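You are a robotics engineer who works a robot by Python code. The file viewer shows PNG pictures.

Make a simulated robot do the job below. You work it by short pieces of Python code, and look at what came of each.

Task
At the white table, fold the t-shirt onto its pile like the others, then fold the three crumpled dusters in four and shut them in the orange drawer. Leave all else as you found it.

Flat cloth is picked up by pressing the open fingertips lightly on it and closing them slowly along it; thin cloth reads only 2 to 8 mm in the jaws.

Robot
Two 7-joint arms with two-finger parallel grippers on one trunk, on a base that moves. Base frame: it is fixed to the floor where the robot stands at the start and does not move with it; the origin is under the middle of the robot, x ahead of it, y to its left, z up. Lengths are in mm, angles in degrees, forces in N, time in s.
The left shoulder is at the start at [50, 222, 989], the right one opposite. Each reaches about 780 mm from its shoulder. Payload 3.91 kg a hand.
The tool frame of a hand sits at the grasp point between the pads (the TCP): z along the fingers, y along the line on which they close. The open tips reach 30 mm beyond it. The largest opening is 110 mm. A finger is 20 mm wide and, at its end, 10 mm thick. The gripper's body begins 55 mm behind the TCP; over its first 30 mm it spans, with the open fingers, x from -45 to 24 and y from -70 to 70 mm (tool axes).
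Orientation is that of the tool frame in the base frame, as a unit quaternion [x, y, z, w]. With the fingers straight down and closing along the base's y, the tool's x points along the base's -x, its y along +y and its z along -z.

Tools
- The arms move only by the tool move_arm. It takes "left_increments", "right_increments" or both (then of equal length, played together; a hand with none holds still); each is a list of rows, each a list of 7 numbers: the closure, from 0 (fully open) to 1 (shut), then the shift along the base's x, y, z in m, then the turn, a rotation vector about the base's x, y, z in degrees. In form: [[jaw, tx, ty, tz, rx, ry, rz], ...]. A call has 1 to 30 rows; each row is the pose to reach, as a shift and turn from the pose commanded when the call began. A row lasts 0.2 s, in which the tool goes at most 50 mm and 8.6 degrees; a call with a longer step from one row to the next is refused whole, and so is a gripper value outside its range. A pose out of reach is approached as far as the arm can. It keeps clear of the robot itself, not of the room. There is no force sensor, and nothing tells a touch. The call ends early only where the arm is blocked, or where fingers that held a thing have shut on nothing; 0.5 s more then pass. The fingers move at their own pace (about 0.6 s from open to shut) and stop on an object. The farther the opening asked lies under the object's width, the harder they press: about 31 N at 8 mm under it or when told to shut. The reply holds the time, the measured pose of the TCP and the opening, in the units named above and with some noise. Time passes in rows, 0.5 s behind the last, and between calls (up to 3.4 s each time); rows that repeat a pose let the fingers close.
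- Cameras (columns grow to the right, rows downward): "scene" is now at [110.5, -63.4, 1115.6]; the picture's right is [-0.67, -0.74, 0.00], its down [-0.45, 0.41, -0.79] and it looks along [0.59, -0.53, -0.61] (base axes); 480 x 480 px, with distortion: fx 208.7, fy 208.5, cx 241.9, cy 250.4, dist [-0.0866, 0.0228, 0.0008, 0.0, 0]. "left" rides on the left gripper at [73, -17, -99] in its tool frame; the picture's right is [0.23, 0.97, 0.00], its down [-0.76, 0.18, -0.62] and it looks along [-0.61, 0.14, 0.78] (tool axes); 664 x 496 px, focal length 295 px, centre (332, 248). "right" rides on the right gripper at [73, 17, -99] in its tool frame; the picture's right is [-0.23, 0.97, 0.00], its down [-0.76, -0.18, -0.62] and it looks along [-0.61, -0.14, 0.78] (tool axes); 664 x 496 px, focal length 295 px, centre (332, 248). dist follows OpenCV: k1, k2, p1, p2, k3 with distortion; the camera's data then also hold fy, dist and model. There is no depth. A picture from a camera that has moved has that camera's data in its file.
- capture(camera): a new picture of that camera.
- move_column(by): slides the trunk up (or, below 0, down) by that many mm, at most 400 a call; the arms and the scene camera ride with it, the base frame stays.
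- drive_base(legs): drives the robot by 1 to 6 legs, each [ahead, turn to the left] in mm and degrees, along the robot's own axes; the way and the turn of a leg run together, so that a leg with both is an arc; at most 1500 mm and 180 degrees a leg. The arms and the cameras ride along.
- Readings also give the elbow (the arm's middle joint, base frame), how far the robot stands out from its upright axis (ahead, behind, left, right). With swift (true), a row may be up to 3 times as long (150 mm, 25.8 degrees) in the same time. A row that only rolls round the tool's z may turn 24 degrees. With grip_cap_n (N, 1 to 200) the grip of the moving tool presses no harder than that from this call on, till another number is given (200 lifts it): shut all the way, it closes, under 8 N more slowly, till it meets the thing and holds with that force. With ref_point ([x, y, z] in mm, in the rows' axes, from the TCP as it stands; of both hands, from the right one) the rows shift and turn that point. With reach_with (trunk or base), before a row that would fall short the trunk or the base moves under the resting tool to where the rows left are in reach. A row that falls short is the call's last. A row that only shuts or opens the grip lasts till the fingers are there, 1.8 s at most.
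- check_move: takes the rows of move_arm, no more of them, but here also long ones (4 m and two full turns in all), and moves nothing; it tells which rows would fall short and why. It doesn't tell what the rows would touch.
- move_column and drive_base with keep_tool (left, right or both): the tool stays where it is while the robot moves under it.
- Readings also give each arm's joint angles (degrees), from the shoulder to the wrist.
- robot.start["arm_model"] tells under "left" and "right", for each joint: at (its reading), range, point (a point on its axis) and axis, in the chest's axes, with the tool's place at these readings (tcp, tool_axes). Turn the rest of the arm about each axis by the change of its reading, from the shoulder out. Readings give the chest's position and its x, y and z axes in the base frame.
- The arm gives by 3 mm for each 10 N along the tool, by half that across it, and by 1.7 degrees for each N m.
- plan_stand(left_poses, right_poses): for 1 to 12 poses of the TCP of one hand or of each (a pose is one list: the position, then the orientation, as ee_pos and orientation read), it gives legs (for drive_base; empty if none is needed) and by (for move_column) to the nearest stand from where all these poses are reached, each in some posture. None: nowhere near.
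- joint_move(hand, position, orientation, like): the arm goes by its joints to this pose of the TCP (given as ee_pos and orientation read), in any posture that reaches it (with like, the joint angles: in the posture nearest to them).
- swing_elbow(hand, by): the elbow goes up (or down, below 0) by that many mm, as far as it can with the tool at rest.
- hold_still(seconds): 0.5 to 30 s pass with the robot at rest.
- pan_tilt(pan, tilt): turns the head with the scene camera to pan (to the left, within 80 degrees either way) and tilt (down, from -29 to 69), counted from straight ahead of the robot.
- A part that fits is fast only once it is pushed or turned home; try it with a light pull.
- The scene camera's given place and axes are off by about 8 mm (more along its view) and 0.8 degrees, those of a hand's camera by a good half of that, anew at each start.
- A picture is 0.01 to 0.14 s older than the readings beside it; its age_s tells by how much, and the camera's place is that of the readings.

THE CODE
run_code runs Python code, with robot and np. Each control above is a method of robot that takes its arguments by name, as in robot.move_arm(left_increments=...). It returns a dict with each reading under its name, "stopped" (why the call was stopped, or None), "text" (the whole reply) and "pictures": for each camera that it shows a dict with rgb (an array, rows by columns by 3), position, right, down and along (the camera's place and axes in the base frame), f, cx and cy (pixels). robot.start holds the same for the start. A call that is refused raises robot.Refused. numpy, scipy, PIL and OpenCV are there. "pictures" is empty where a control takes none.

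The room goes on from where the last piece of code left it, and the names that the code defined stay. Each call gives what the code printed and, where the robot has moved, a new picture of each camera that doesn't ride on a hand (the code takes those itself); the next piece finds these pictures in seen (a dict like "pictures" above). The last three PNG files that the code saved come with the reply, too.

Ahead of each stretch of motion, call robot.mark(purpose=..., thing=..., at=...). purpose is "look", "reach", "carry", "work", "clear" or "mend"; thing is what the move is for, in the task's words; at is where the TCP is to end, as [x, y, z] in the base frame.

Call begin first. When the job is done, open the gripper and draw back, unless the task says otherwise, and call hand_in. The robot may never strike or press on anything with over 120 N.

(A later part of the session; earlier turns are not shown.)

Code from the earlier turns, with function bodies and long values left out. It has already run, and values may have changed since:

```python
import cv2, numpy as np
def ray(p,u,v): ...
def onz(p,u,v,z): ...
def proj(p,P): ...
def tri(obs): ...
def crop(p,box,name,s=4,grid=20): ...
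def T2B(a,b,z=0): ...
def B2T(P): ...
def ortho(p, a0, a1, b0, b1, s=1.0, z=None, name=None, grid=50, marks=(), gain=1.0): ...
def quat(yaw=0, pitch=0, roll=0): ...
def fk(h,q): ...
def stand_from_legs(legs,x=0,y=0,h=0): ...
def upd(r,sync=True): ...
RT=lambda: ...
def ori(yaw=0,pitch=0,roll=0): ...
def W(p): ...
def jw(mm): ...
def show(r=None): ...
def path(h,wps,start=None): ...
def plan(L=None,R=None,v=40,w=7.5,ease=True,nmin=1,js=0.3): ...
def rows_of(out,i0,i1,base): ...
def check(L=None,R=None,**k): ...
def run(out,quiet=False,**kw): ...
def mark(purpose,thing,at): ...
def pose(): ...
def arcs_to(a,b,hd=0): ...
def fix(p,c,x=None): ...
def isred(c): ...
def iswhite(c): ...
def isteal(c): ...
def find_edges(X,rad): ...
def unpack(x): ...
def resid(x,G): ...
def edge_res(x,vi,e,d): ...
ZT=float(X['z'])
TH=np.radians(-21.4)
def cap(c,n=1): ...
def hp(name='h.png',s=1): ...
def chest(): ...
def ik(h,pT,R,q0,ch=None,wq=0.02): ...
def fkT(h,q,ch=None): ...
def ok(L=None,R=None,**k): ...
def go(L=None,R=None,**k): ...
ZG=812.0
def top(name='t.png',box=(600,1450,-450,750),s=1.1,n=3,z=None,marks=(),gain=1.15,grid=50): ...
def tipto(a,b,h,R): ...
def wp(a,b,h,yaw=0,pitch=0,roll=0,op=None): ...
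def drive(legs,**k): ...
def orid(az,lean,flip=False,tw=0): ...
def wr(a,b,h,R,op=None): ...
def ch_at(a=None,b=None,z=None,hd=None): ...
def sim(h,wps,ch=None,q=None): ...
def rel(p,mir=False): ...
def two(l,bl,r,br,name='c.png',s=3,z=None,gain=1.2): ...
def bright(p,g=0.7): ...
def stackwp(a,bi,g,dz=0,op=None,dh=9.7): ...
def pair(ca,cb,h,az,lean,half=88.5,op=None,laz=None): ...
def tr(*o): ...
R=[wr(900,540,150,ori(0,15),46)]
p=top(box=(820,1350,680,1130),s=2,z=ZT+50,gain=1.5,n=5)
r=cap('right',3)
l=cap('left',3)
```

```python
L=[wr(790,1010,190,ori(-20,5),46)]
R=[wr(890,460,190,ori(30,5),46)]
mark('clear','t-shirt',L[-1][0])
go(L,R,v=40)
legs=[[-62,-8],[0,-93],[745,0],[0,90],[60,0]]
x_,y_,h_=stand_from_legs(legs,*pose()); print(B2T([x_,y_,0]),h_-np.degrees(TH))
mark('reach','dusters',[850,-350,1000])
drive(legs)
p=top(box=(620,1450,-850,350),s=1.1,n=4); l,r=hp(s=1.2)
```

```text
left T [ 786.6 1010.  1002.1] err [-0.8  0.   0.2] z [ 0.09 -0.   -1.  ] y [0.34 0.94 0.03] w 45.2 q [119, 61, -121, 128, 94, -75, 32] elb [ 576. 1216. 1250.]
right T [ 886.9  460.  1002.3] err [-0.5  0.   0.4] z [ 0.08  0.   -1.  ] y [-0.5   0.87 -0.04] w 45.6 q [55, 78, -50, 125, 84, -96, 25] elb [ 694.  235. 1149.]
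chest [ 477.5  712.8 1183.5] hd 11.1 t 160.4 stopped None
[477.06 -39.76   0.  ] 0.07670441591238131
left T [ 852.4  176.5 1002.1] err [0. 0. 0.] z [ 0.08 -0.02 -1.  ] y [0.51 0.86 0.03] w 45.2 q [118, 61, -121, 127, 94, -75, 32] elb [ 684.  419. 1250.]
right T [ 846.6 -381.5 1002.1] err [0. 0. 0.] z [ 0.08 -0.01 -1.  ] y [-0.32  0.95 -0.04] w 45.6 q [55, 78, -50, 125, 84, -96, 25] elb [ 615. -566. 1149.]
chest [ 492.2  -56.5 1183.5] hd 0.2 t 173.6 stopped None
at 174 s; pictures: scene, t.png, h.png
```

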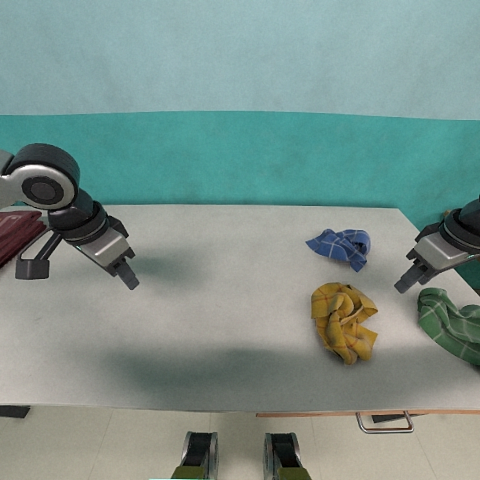

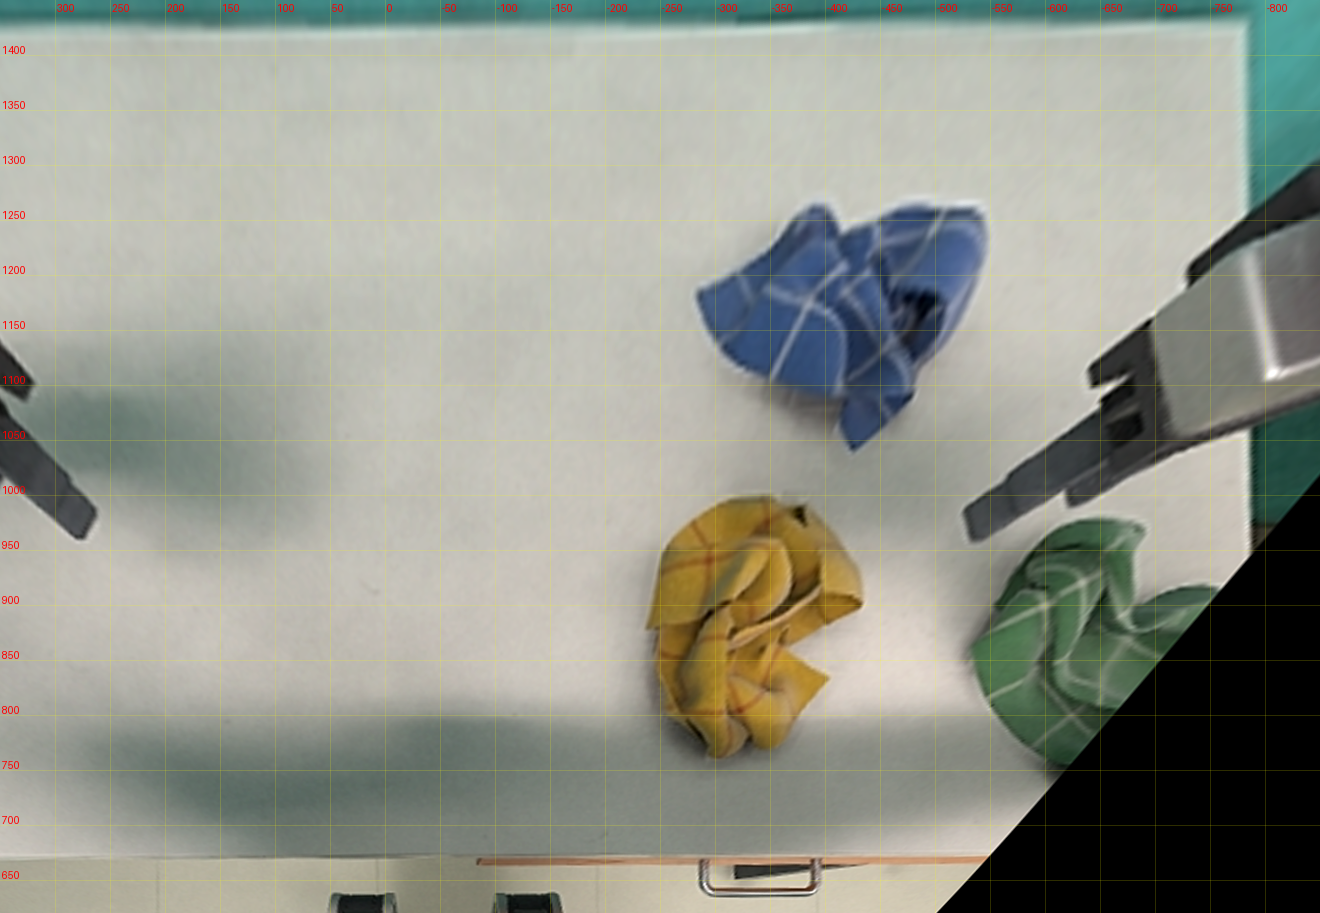

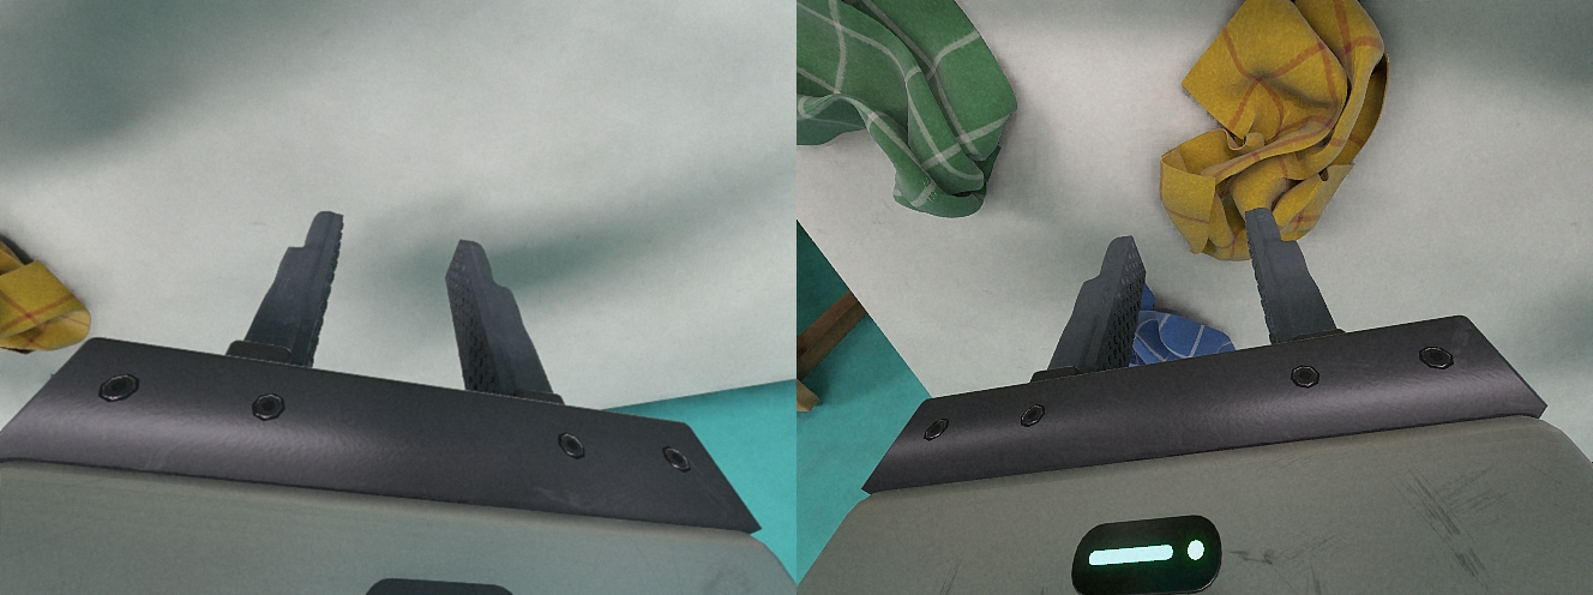

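```python
r=cap('right',4); l=cap('left',3); PY0=p; RY0=r; LY0=l
crop(bright(r,0.85),(290,0,510,230),'a.png',5,20)
crop(bright(p,0.8),(295,270,395,375),'b.png',10,10)
ortho(r,720,1020,-470,-200,4,z=ZT+15,name='c.png',grid=20,gain=1.2);
```

```text
at 174 s; pictures: a.png, b.png, c.png
```

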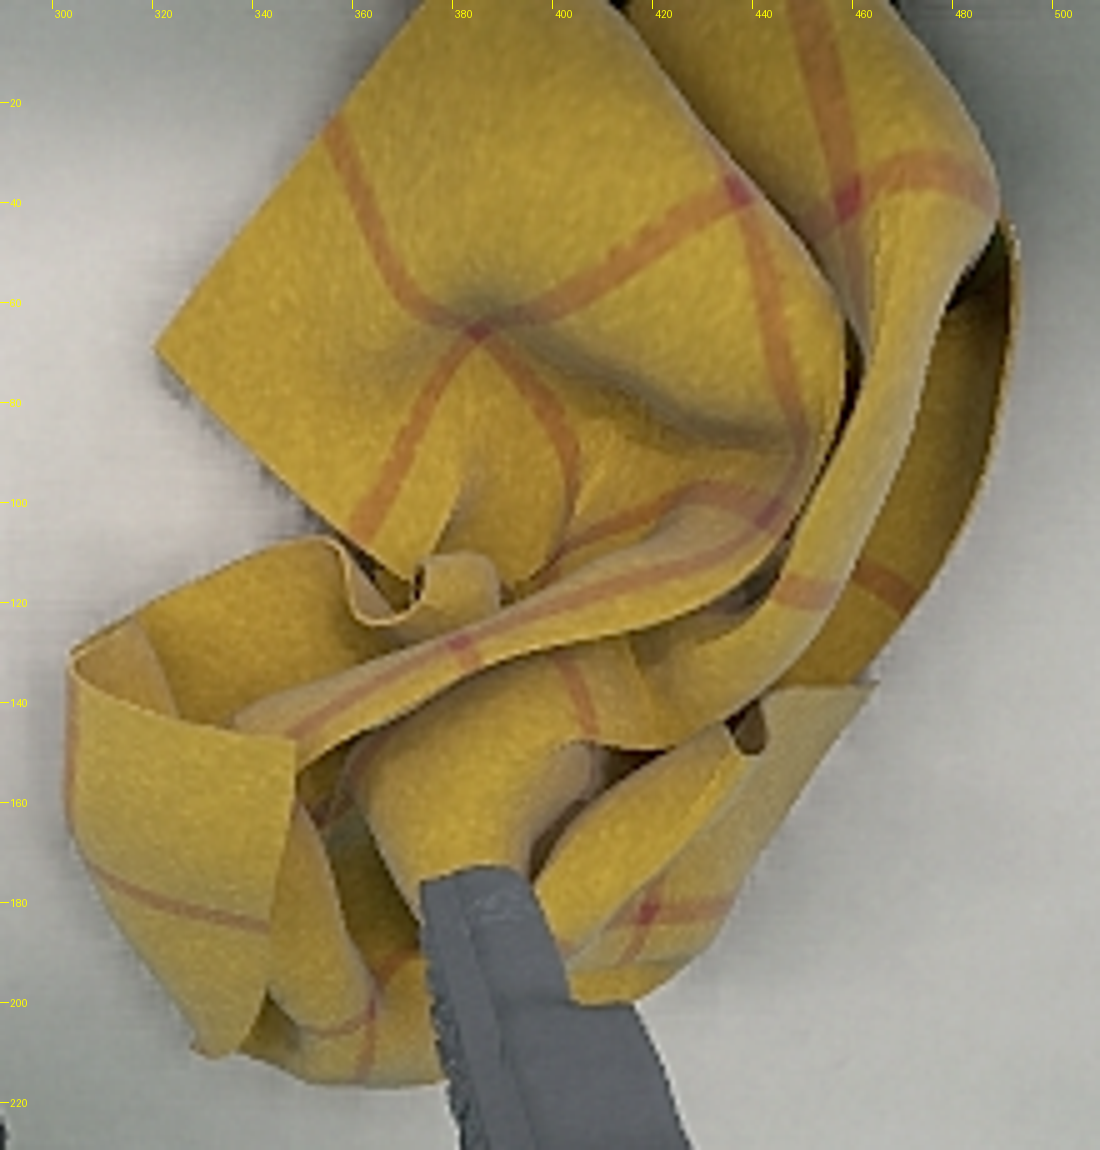

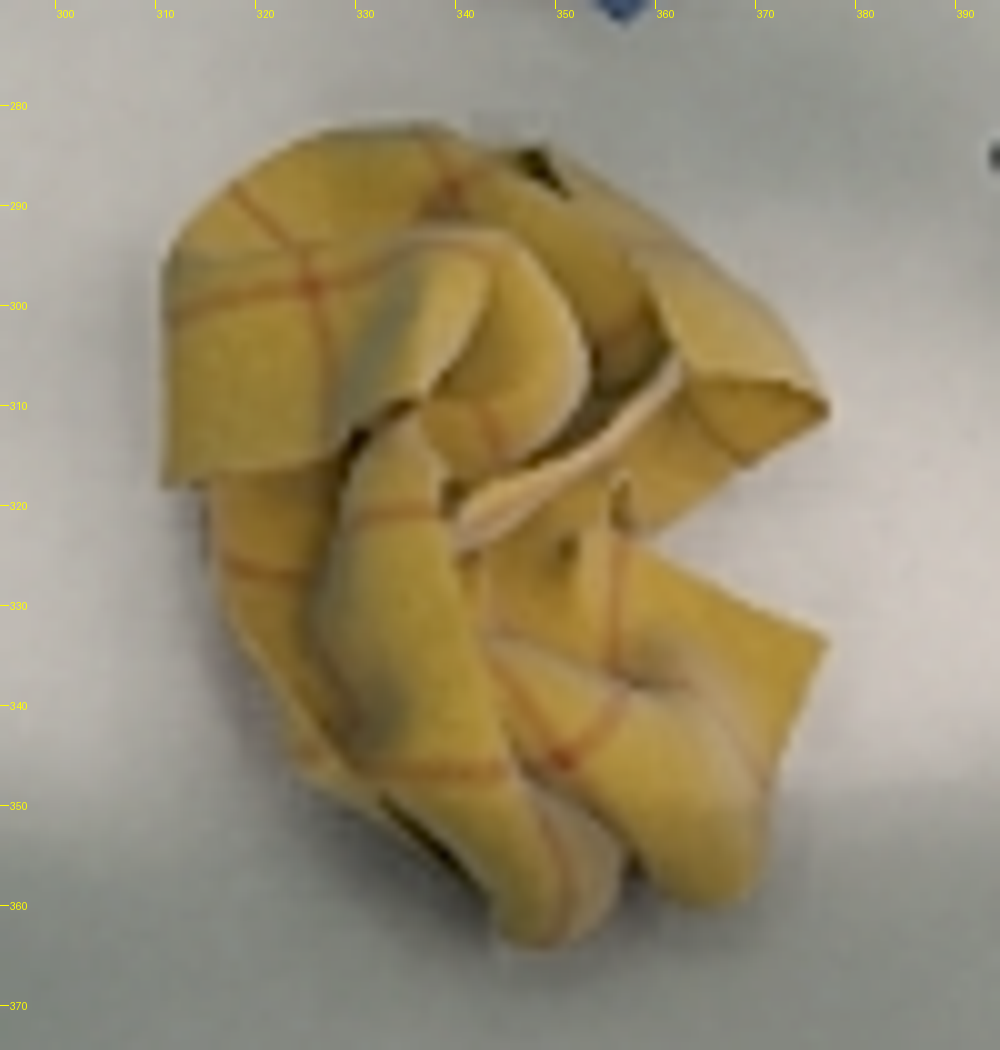

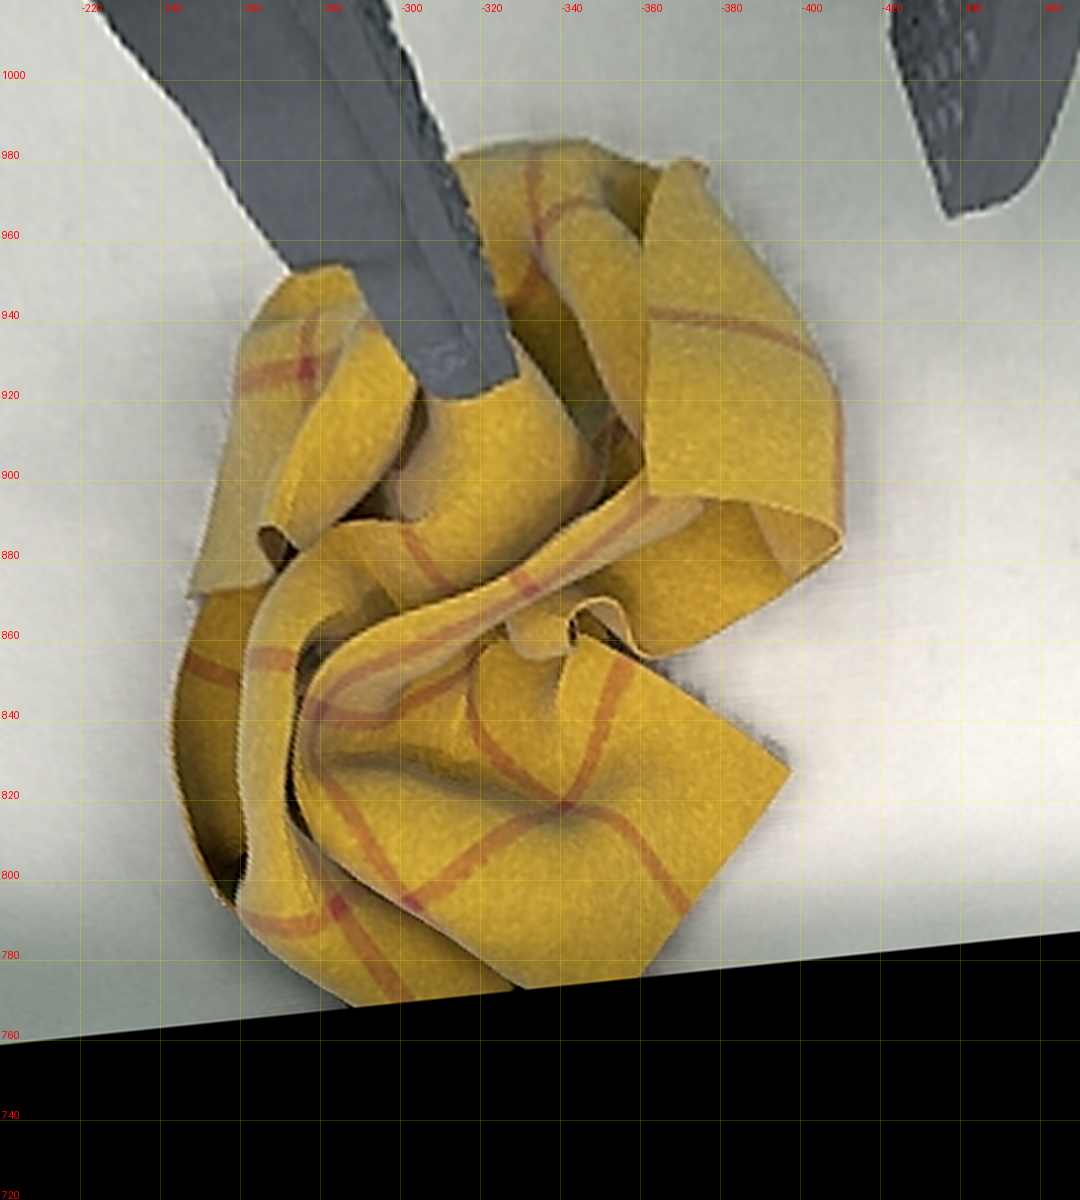

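```python
print('C1');tr((r,320.5,69),(p,377.5,333.5))
print('C2');tr((r,348.5,148),(p,362.7,307)); tr((r,304,132),(p,377.5,310.5))
print('C3');tr((r,465,136),(p,310.7,318.2))
print('x near C3');tr((r,419,182),(p,325.7,298.3))
print('x near C1');tr((r,385,65.5),(p,356.5,338.5))
tr((r,437,38),(p,351,345.5))
crop(bright(l,0.8),(0,180,110,310),'a.png',8,10)
```

```text
C1
[ 829. -398.   10.] [[0.1, 0.6], [0.1, 0.2]]
C2
[ 884. -365.   44.] [[-0.0, 1.0], [0.1, 0.3]]
[ 879. -408.   34.] [[0.2, 1.8], [0.3, 0.6]]
C3
[ 878. -238.   -2.] [[-0.1, 1.2], [0.1, 0.4]]
x near C3
[ 921. -281.   28.] [[-0.1, 0.8], [0.1, 0.3]]
x near C1
[ 820. -340.    6.] [[-0.1, -0.5], [-0.1, -0.2]]
[ 793. -307.   30.] [[-0.0, 0.4], [0.1, 0.1]]
at 174 s; pictures: a.png
```

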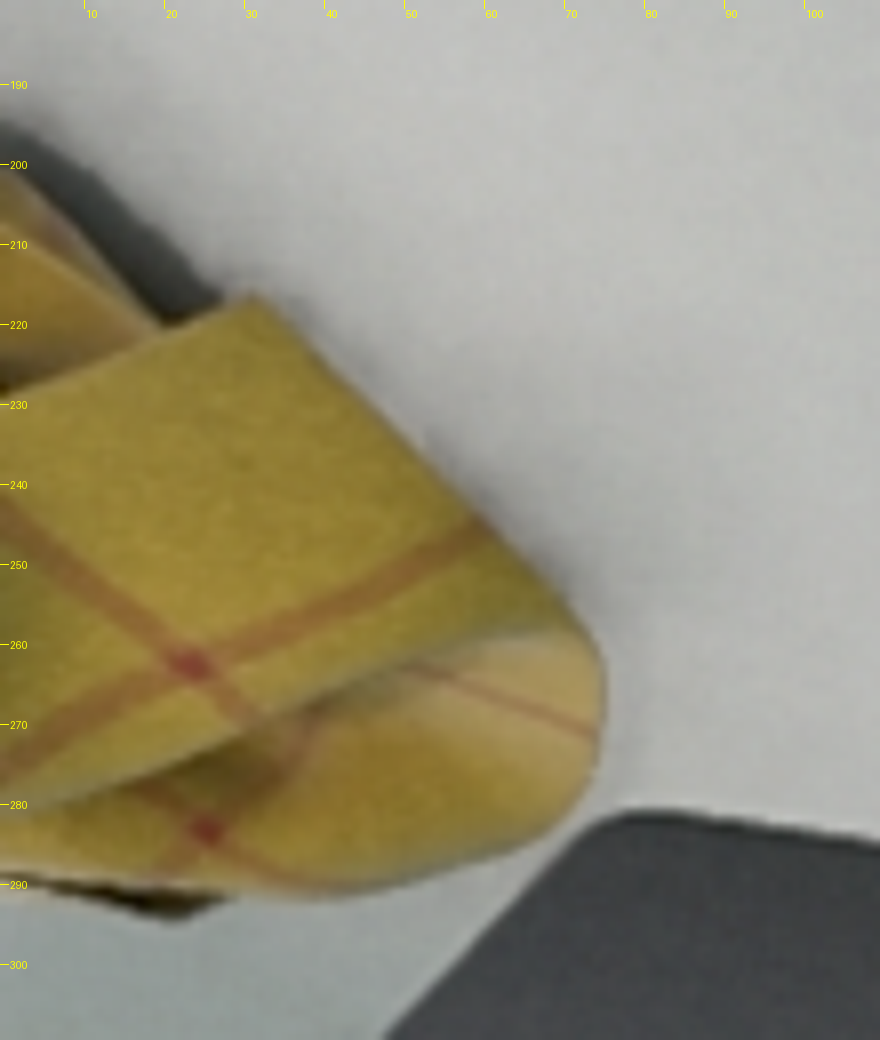

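```python
R=[wr(826,-378,90,ori(9),37),wr(825.5,-376,35,ori(9),37)]
mark('reach','yellow duster',[825,-376,ZG])
go(None,R,v=[40,25])
r=cap('right',2); crop(bright(r,0.85),(180,60,500,290),'a.png',3.5,20)
ortho(r,760,900,-440,-300,6,z=ZT+8,name='c.png',grid=20,gain=1.2,marks=[(829,-398)]);
tr((r,0,0),(RY0,320.5,69)) if False else None
```

```text
left T [ 852.5  176.5 1002.3] err [0.1 0.  0.2] z [ 0.08 -0.02 -1.  ] y [0.51 0.86 0.03] w 45.2 q [118, 61, -121, 127, 94, -75, 32] elb [ 685.  419. 1250.]
right T [ 825.4 -376.   846.9] err [-0.1 -0.  -0.1] z [ 0.  0. -1.] y [-0.16  0.99  0.  ] w 37.8 q [37, 73, -61, 119, 67, -77, 35] elb [ 613. -559. 1107.]
chest [ 492.1  -56.6 1183.6] hd 0.2 t 175.1 stopped None
at 175 s; pictures: scene, a.png, c.png
```

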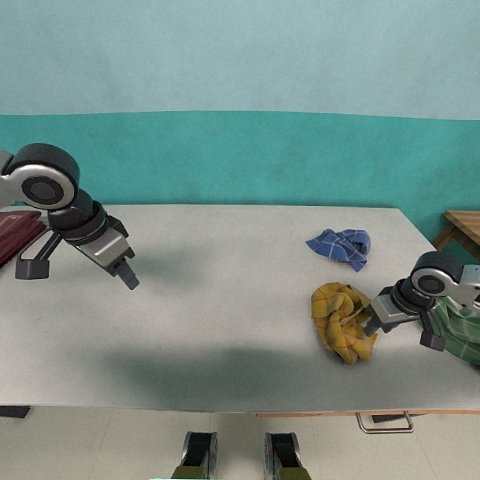

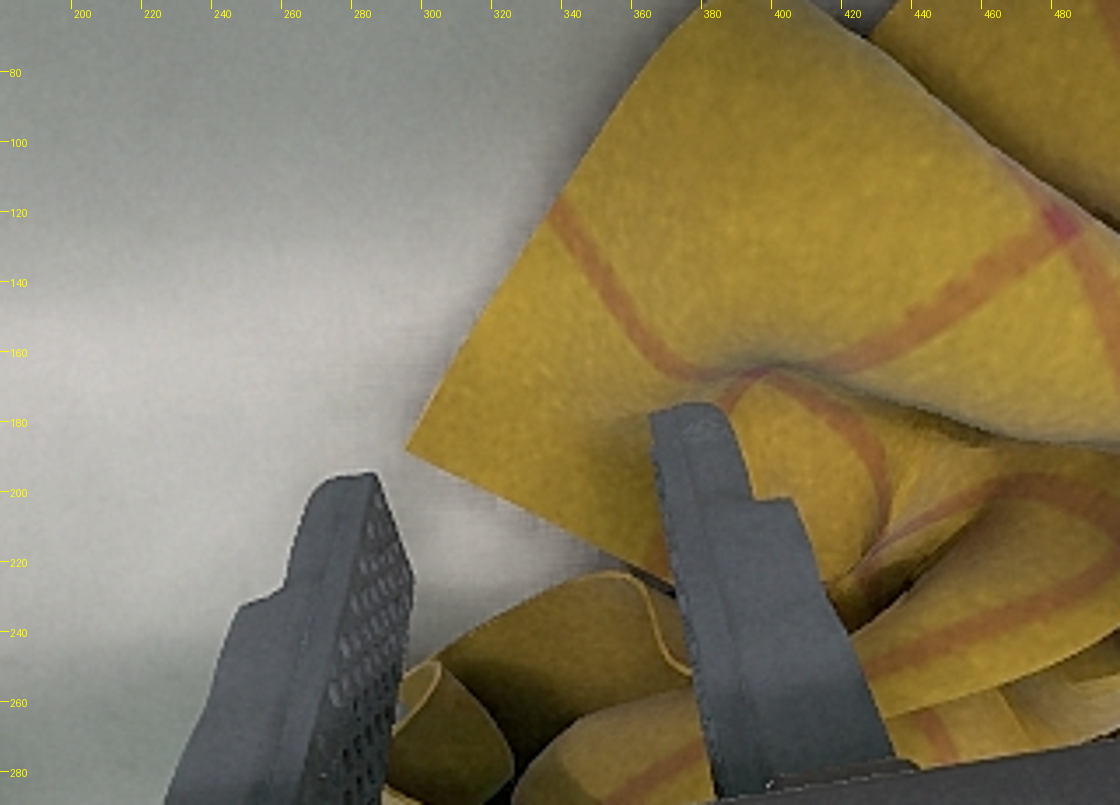

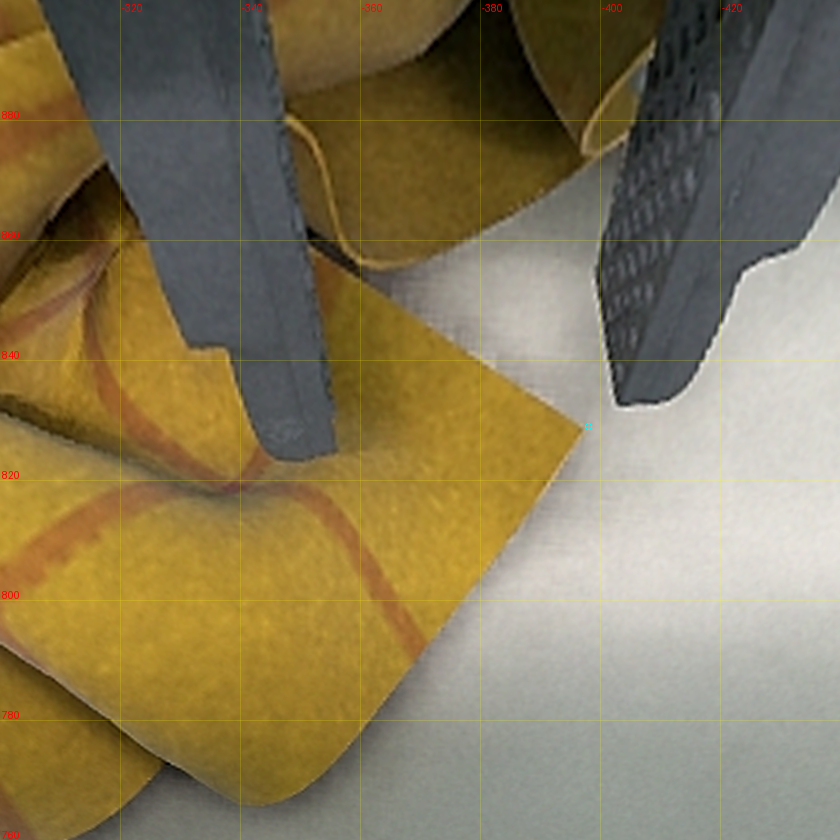

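```python
Ro=ori(9)
R=[wr(826.5,-382,8,Ro,37),wr(826.5,-382,-3.5,Ro,37),wr(826,-379,-3.3,Ro,8),wr(826,-378,-2.5,Ro,0)]
mark('work','yellow duster',R[-1][0])
go(None,R,v=[14,6,5,5],js=0.06,ease=False)
r=cap('right',2); crop(bright(r,0.85),(200,100,460,280),'a.png',4,20)
go(None,[wr(826,-378,40,Ro)],v=15)
r=cap('right',2); crop(bright(r,0.85),(200,100,460,280),'b.png',4,20)
```

```text
left T [ 852.2  176.6 1002.4] err [-0.2  0.1  0.3] z [ 0.08 -0.02 -1.  ] y [0.51 0.86 0.03] w 45.2 q [118, 61, -121, 127, 94, -75, 32] elb [ 686.  418. 1250.]
right T [ 826.3 -378.5  811.4] err [ 0.3 -0.5  1.9] z [-0.  0. -1.] y [-0.15  0.99  0.  ] w 2.0 q [34, 71, -62, 114, 64, -73, 34] elb [ 615. -554. 1093.]
chest [ 491.8  -56.4 1183.5] hd 0.2 t 178.3 stopped None
left T [ 852.5  176.5 1002.4] err [0.1 0.  0.3] z [ 0.08 -0.02 -1.  ] y [0.51 0.86 0.03] w 45.2 q [118, 61, -121, 127, 94, -75, 32] elb [ 686.  418. 1250.]
right T [ 826.  -378.4  852.9] err [ 0.  -0.4  0.9] z [-0.    0.01 -1.  ] y [-0.16  0.99  0.01] w 2.0 q [37, 74, -59, 119, 68, -78, 35] elb [ 611. -560. 1110.]
chest [ 492.1  -56.6 1183.5] hd 0.2 t 179.5 stopped None
at 180 s; pictures: scene, a.png, b.png
```

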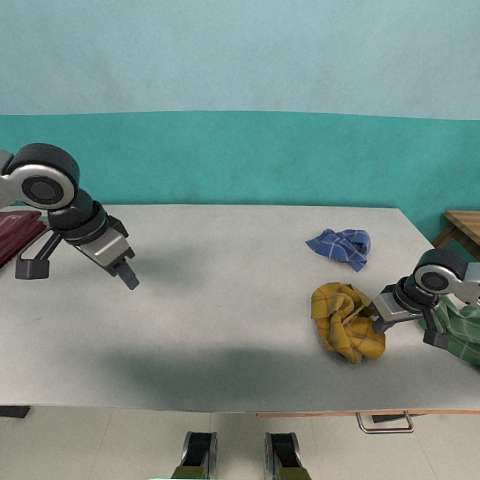

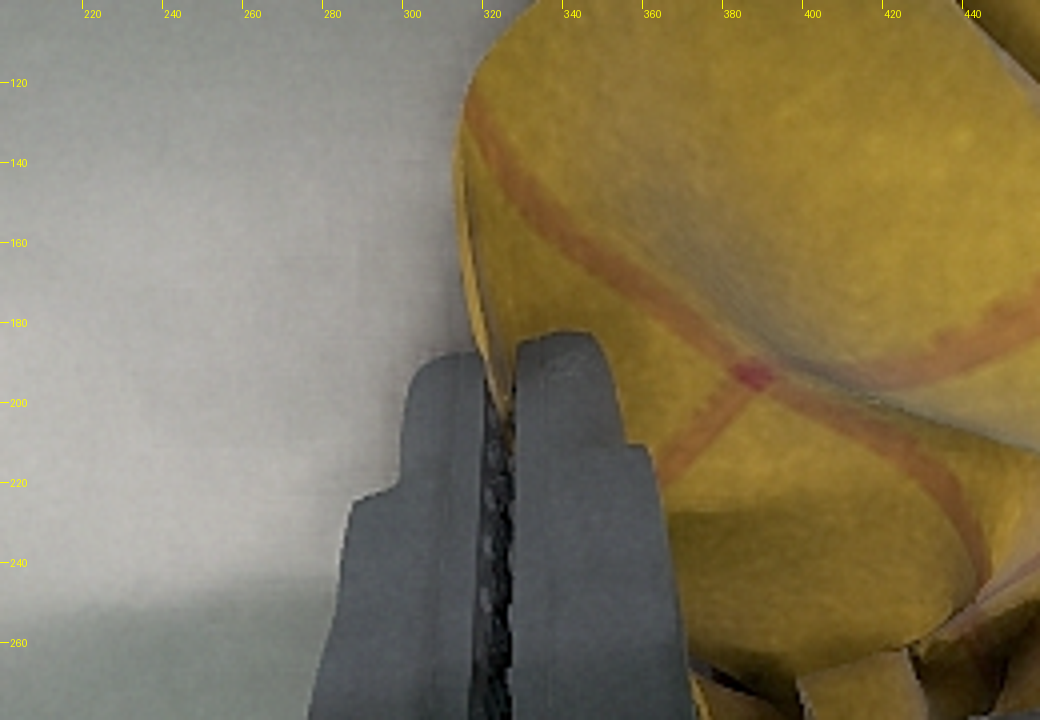

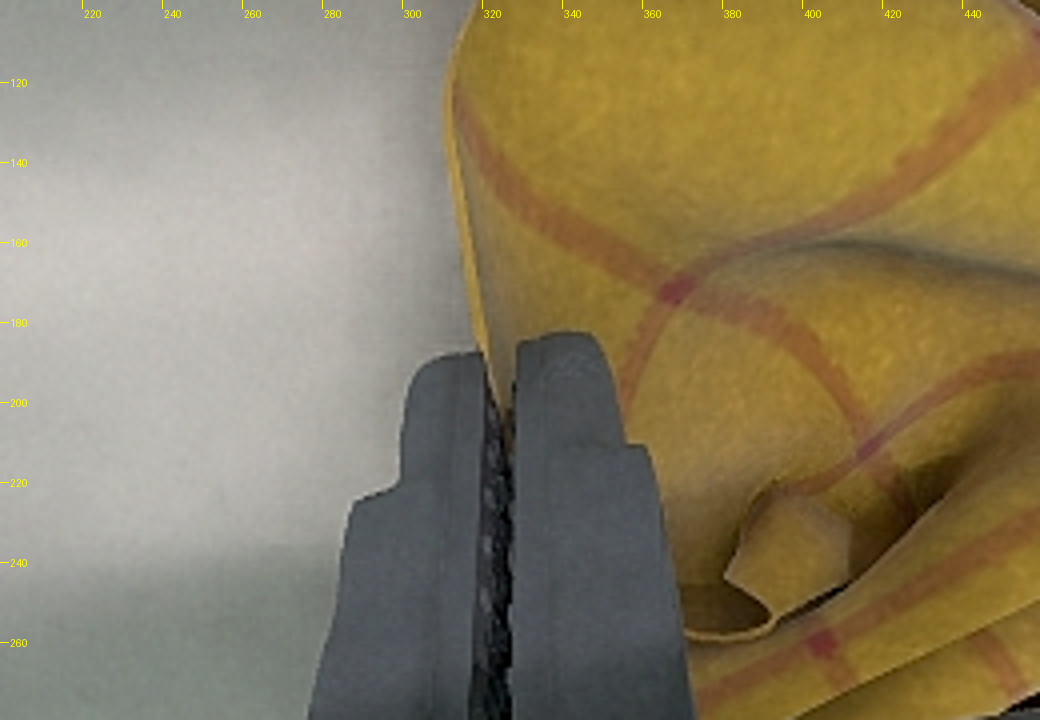

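```python
R=[wr(850,-350,230,orid(40,25)),wr(900,-250,400,orid(65,48)),wr(930,-130,440,orid(75,55))]
sim('right',R)
mark('carry','yellow duster',R[-1][0])
go(None,R,v=[35,35,25],w=7)
p=cap('scene',2); crop(bright(p,0.85),(160,90,400,380),'a.png',4,20); l,r=hp(s=1.2)
```

```text
right [ 840. -358. 1039.] [ 53  95 -48 133  96 -67  -1] err 0.0 elb [ 543. -576. 1201.] wr [ 779. -410. 1211.]
right [ 891. -270. 1202.] [ 72  71 -37 116 115 -78 -16] err 0.0 elb [ 654. -555. 1164.] wr [ 831. -398. 1329.]
right [ 924. -154. 1239.] [ 81  47 -44 107 109 -75 -12] err 0.0 elb [ 756. -487. 1165.] wr [ 883. -304. 1348.]
left T [ 852.5  176.5 1002.4] err [0.1 0.  0.3] z [ 0.08 -0.02 -1.  ] y [0.51 0.86 0.03] w 45.2 q [118, 61, -121, 127, 94, -75, 32] elb [ 686.  418. 1251.]
right T [ 923.5 -153.4 1238.7] err [-0.1  0.3 -0.5] z [ 0.21  0.79 -0.57] y [-0.97  0.26  0.  ] w 2.0 q [78, 45, -41, 107, 107, -78, -11] elb [ 760. -481. 1155.]
chest [ 492.1  -56.6 1183.9] hd 0.2 t 183.7 stopped None
at 185 s; pictures: scene, a.png, h.png
```

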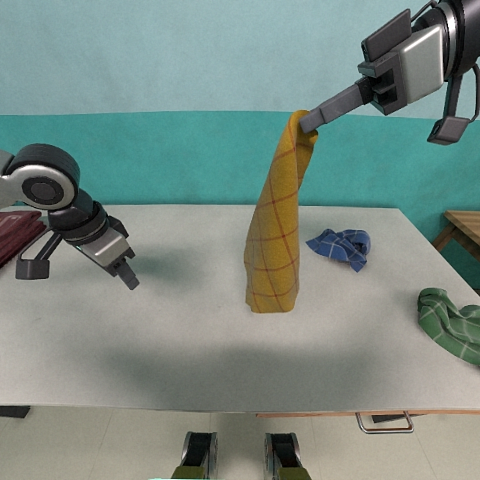

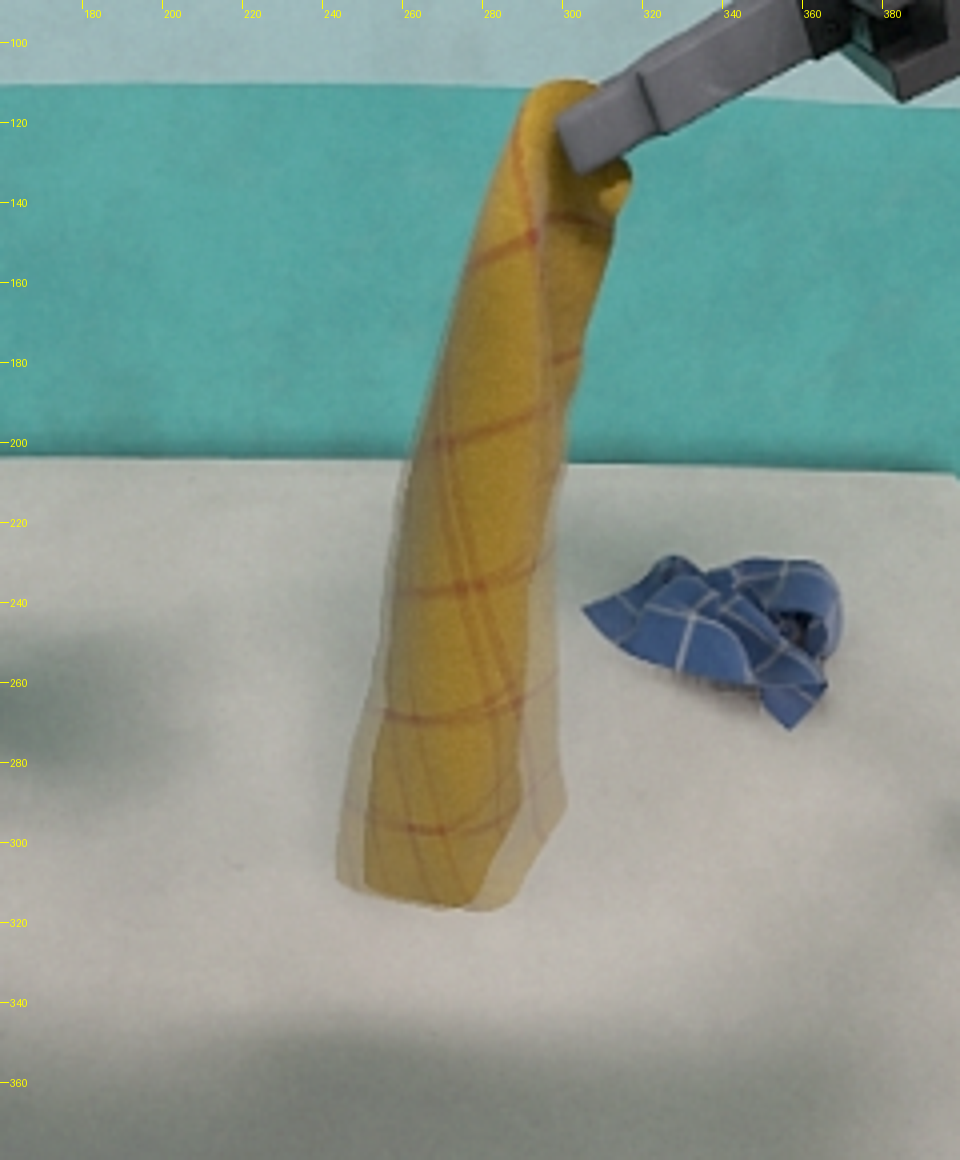

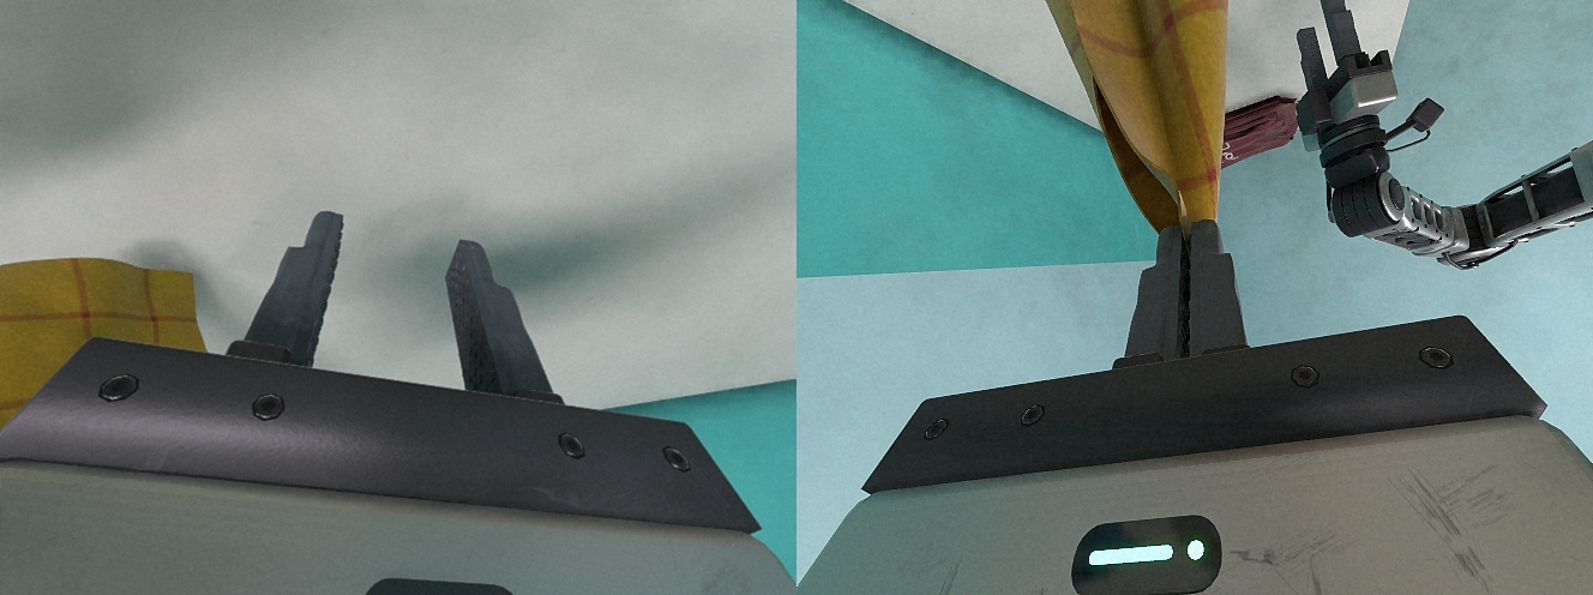

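```python
L=[wr(980,110,170,orid(-80,55),40)]
sim('left',L)
mark('reach','yellow duster',L[-1][0])
go(L,None,v=30,w=8)
l=cap('left'); p=cap('scene'); r=cap('right')
crop(bright(l,0.85),(0,0,664,400),'b.png',2,20); crop(bright(p,0.85),(200,90,360,350),'a.png',4,20)
```

```text
left [976. 134. 969.] [ 73  61 -87  91 135 -50 -74] err 0.0 elb [ 697.  416. 1138.] wr [ 949.  287. 1078.]
left T [975.3 133.5 968.9] err [-0.4 -0.7 -0.3] z [ 0.14 -0.81 -0.57] y [ 0.98  0.17 -0.  ] w 42.1 q [82, 60, -100, 91, 142, -47, -79] elb [ 703.  415. 1159.]
right T [ 923.6 -153.8 1238.7] err [-0.  -0.1 -0.5] z [ 0.21  0.79 -0.57] y [-0.97  0.26  0.  ] w 2.0 q [78, 46, -41, 107, 107, -78, -11] elb [ 760. -481. 1155.]
chest [ 492.1  -56.7 1183.6] hd 0.2 t 187.6 stopped None
at 188 s; pictures: scene, b.png, a.png
```

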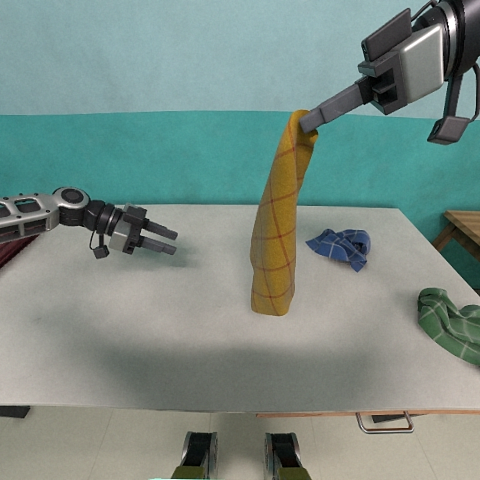

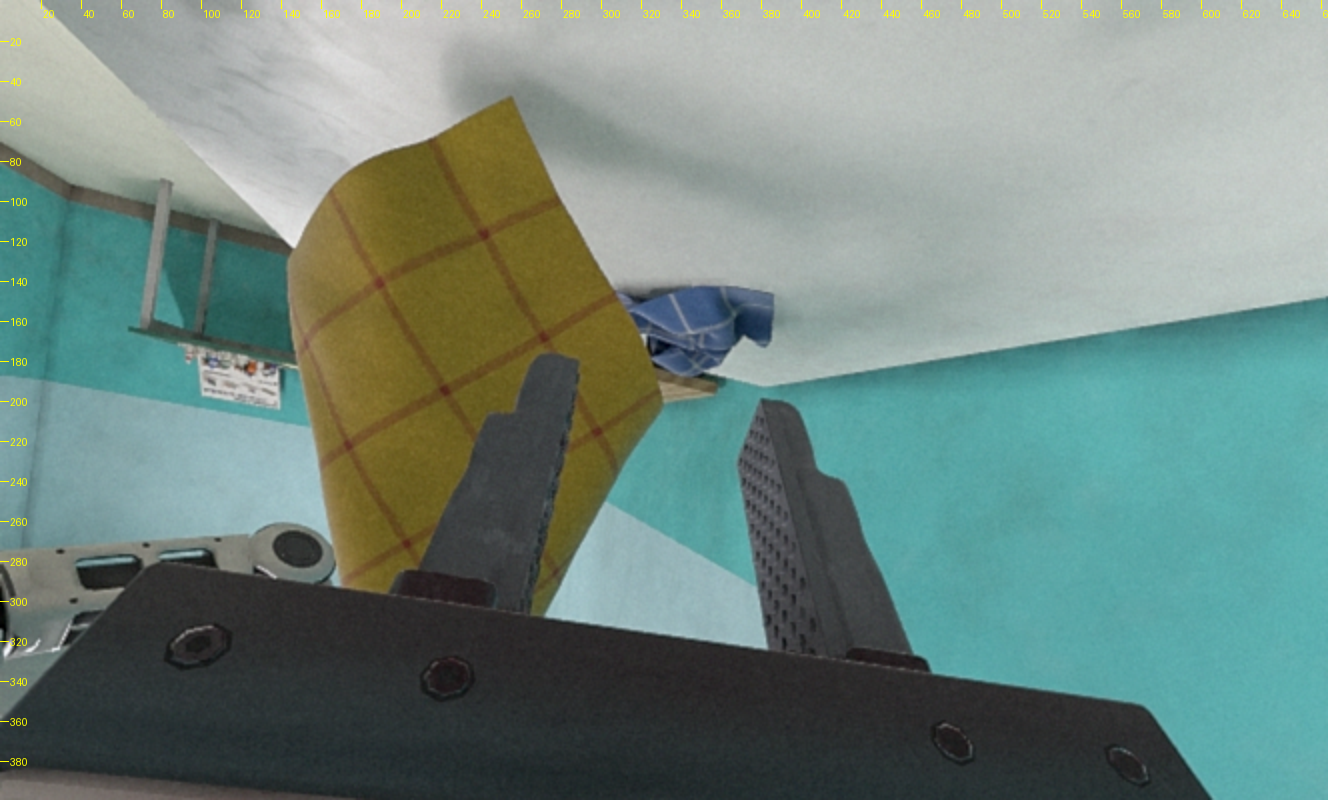

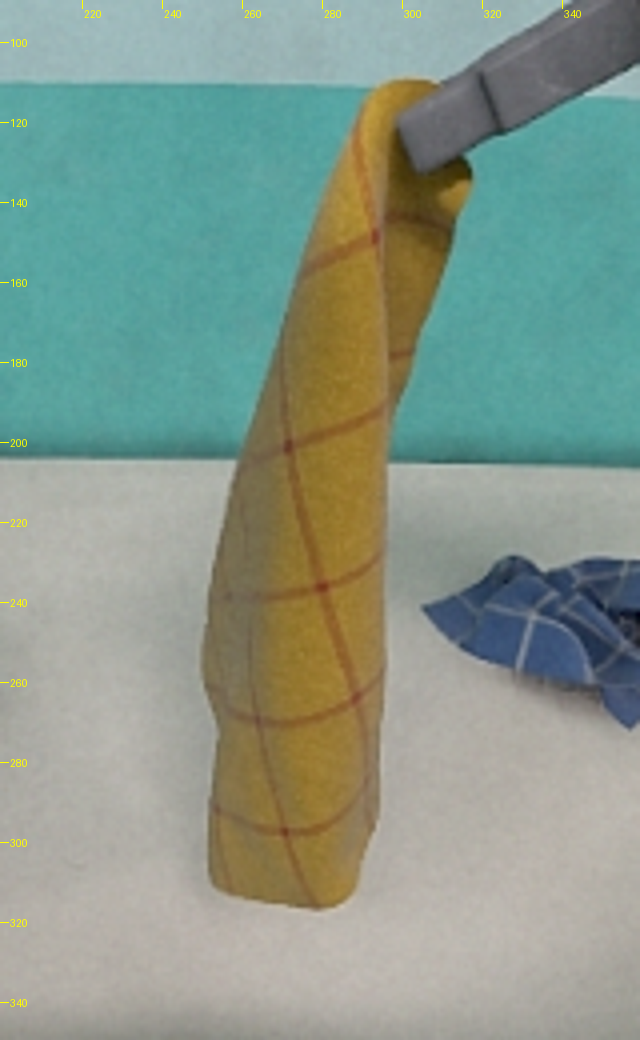

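```python
R=[wr(860,-130,430,orid(135,42))]
sim('right',R)
mark('carry','yellow duster',R[-1][0])
go(None,R,v=20,w=5)
l=cap('left'); p=cap('scene'); r=cap('right')
crop(bright(l,0.85),(0,0,664,400),'b.png',2,20); crop(bright(p,0.85),(200,90,380,380),'a.png',3.6,20)
```

```text
right [ 874. -144. 1234.] [  88   26  -47   83  128 -115  -55] err 0.0 elb [ 817. -396. 1187.] wr [ 964. -234. 1375.]
left T [975.7 133.9 969.2] err [-0.  -0.3 -0. ] z [ 0.14 -0.81 -0.57] y [ 0.98  0.18 -0.  ] w 42.1 q [84, 60, -101, 91, 144, -47, -80] elb [ 704.  415. 1162.]
right T [ 873.6 -144.2 1234.2] err [-0.6  0.  -0.1] z [-0.47  0.47 -0.74] y [-0.71 -0.71  0.  ] w 2.0 q [93, 30, -55, 83, 133, -111, -59] elb [ 809. -410. 1208.]
chest [ 492.   -56.7 1184.3] hd 0.2 t 191.8 stopped None
at 192 s; pictures: scene, b.png, a.png
```

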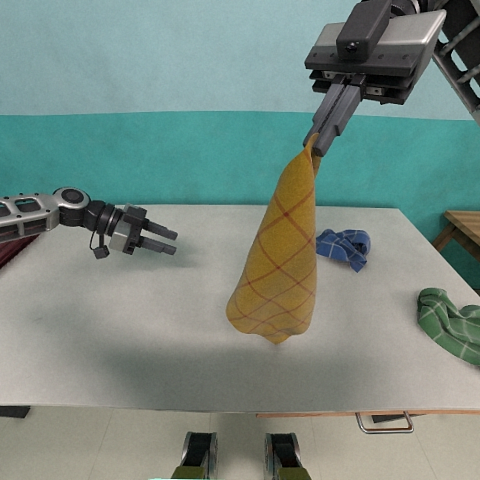

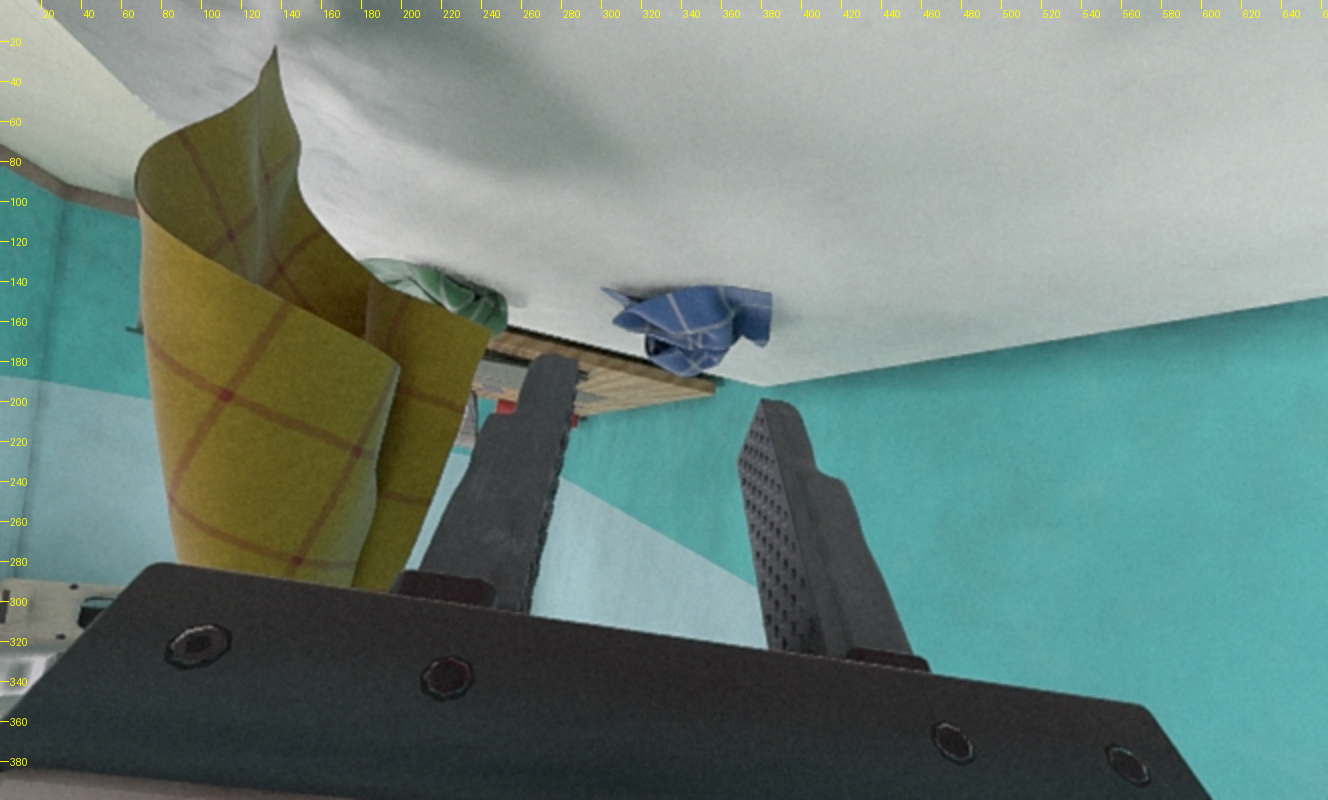

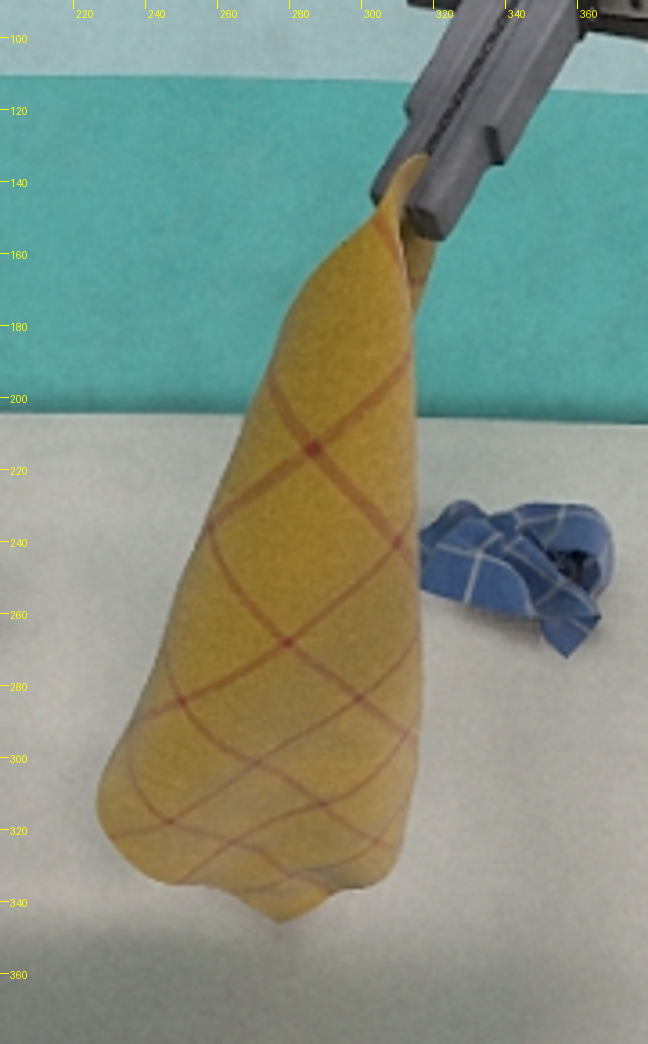

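```python
l=cap('left'); r=cap('right'); l_2=cap('left')
print(np.abs(l['rgb'].astype(int)-l_2['rgb']).mean())
crop(bright(l,0.8),(40,0,300,300),'b.png',3.6,20); crop(bright(r,0.8),(100,0,560,300),'a.png',2.8,20)
```

```text
3.503870319989636
at 196 s; pictures: b.png, a.png
```

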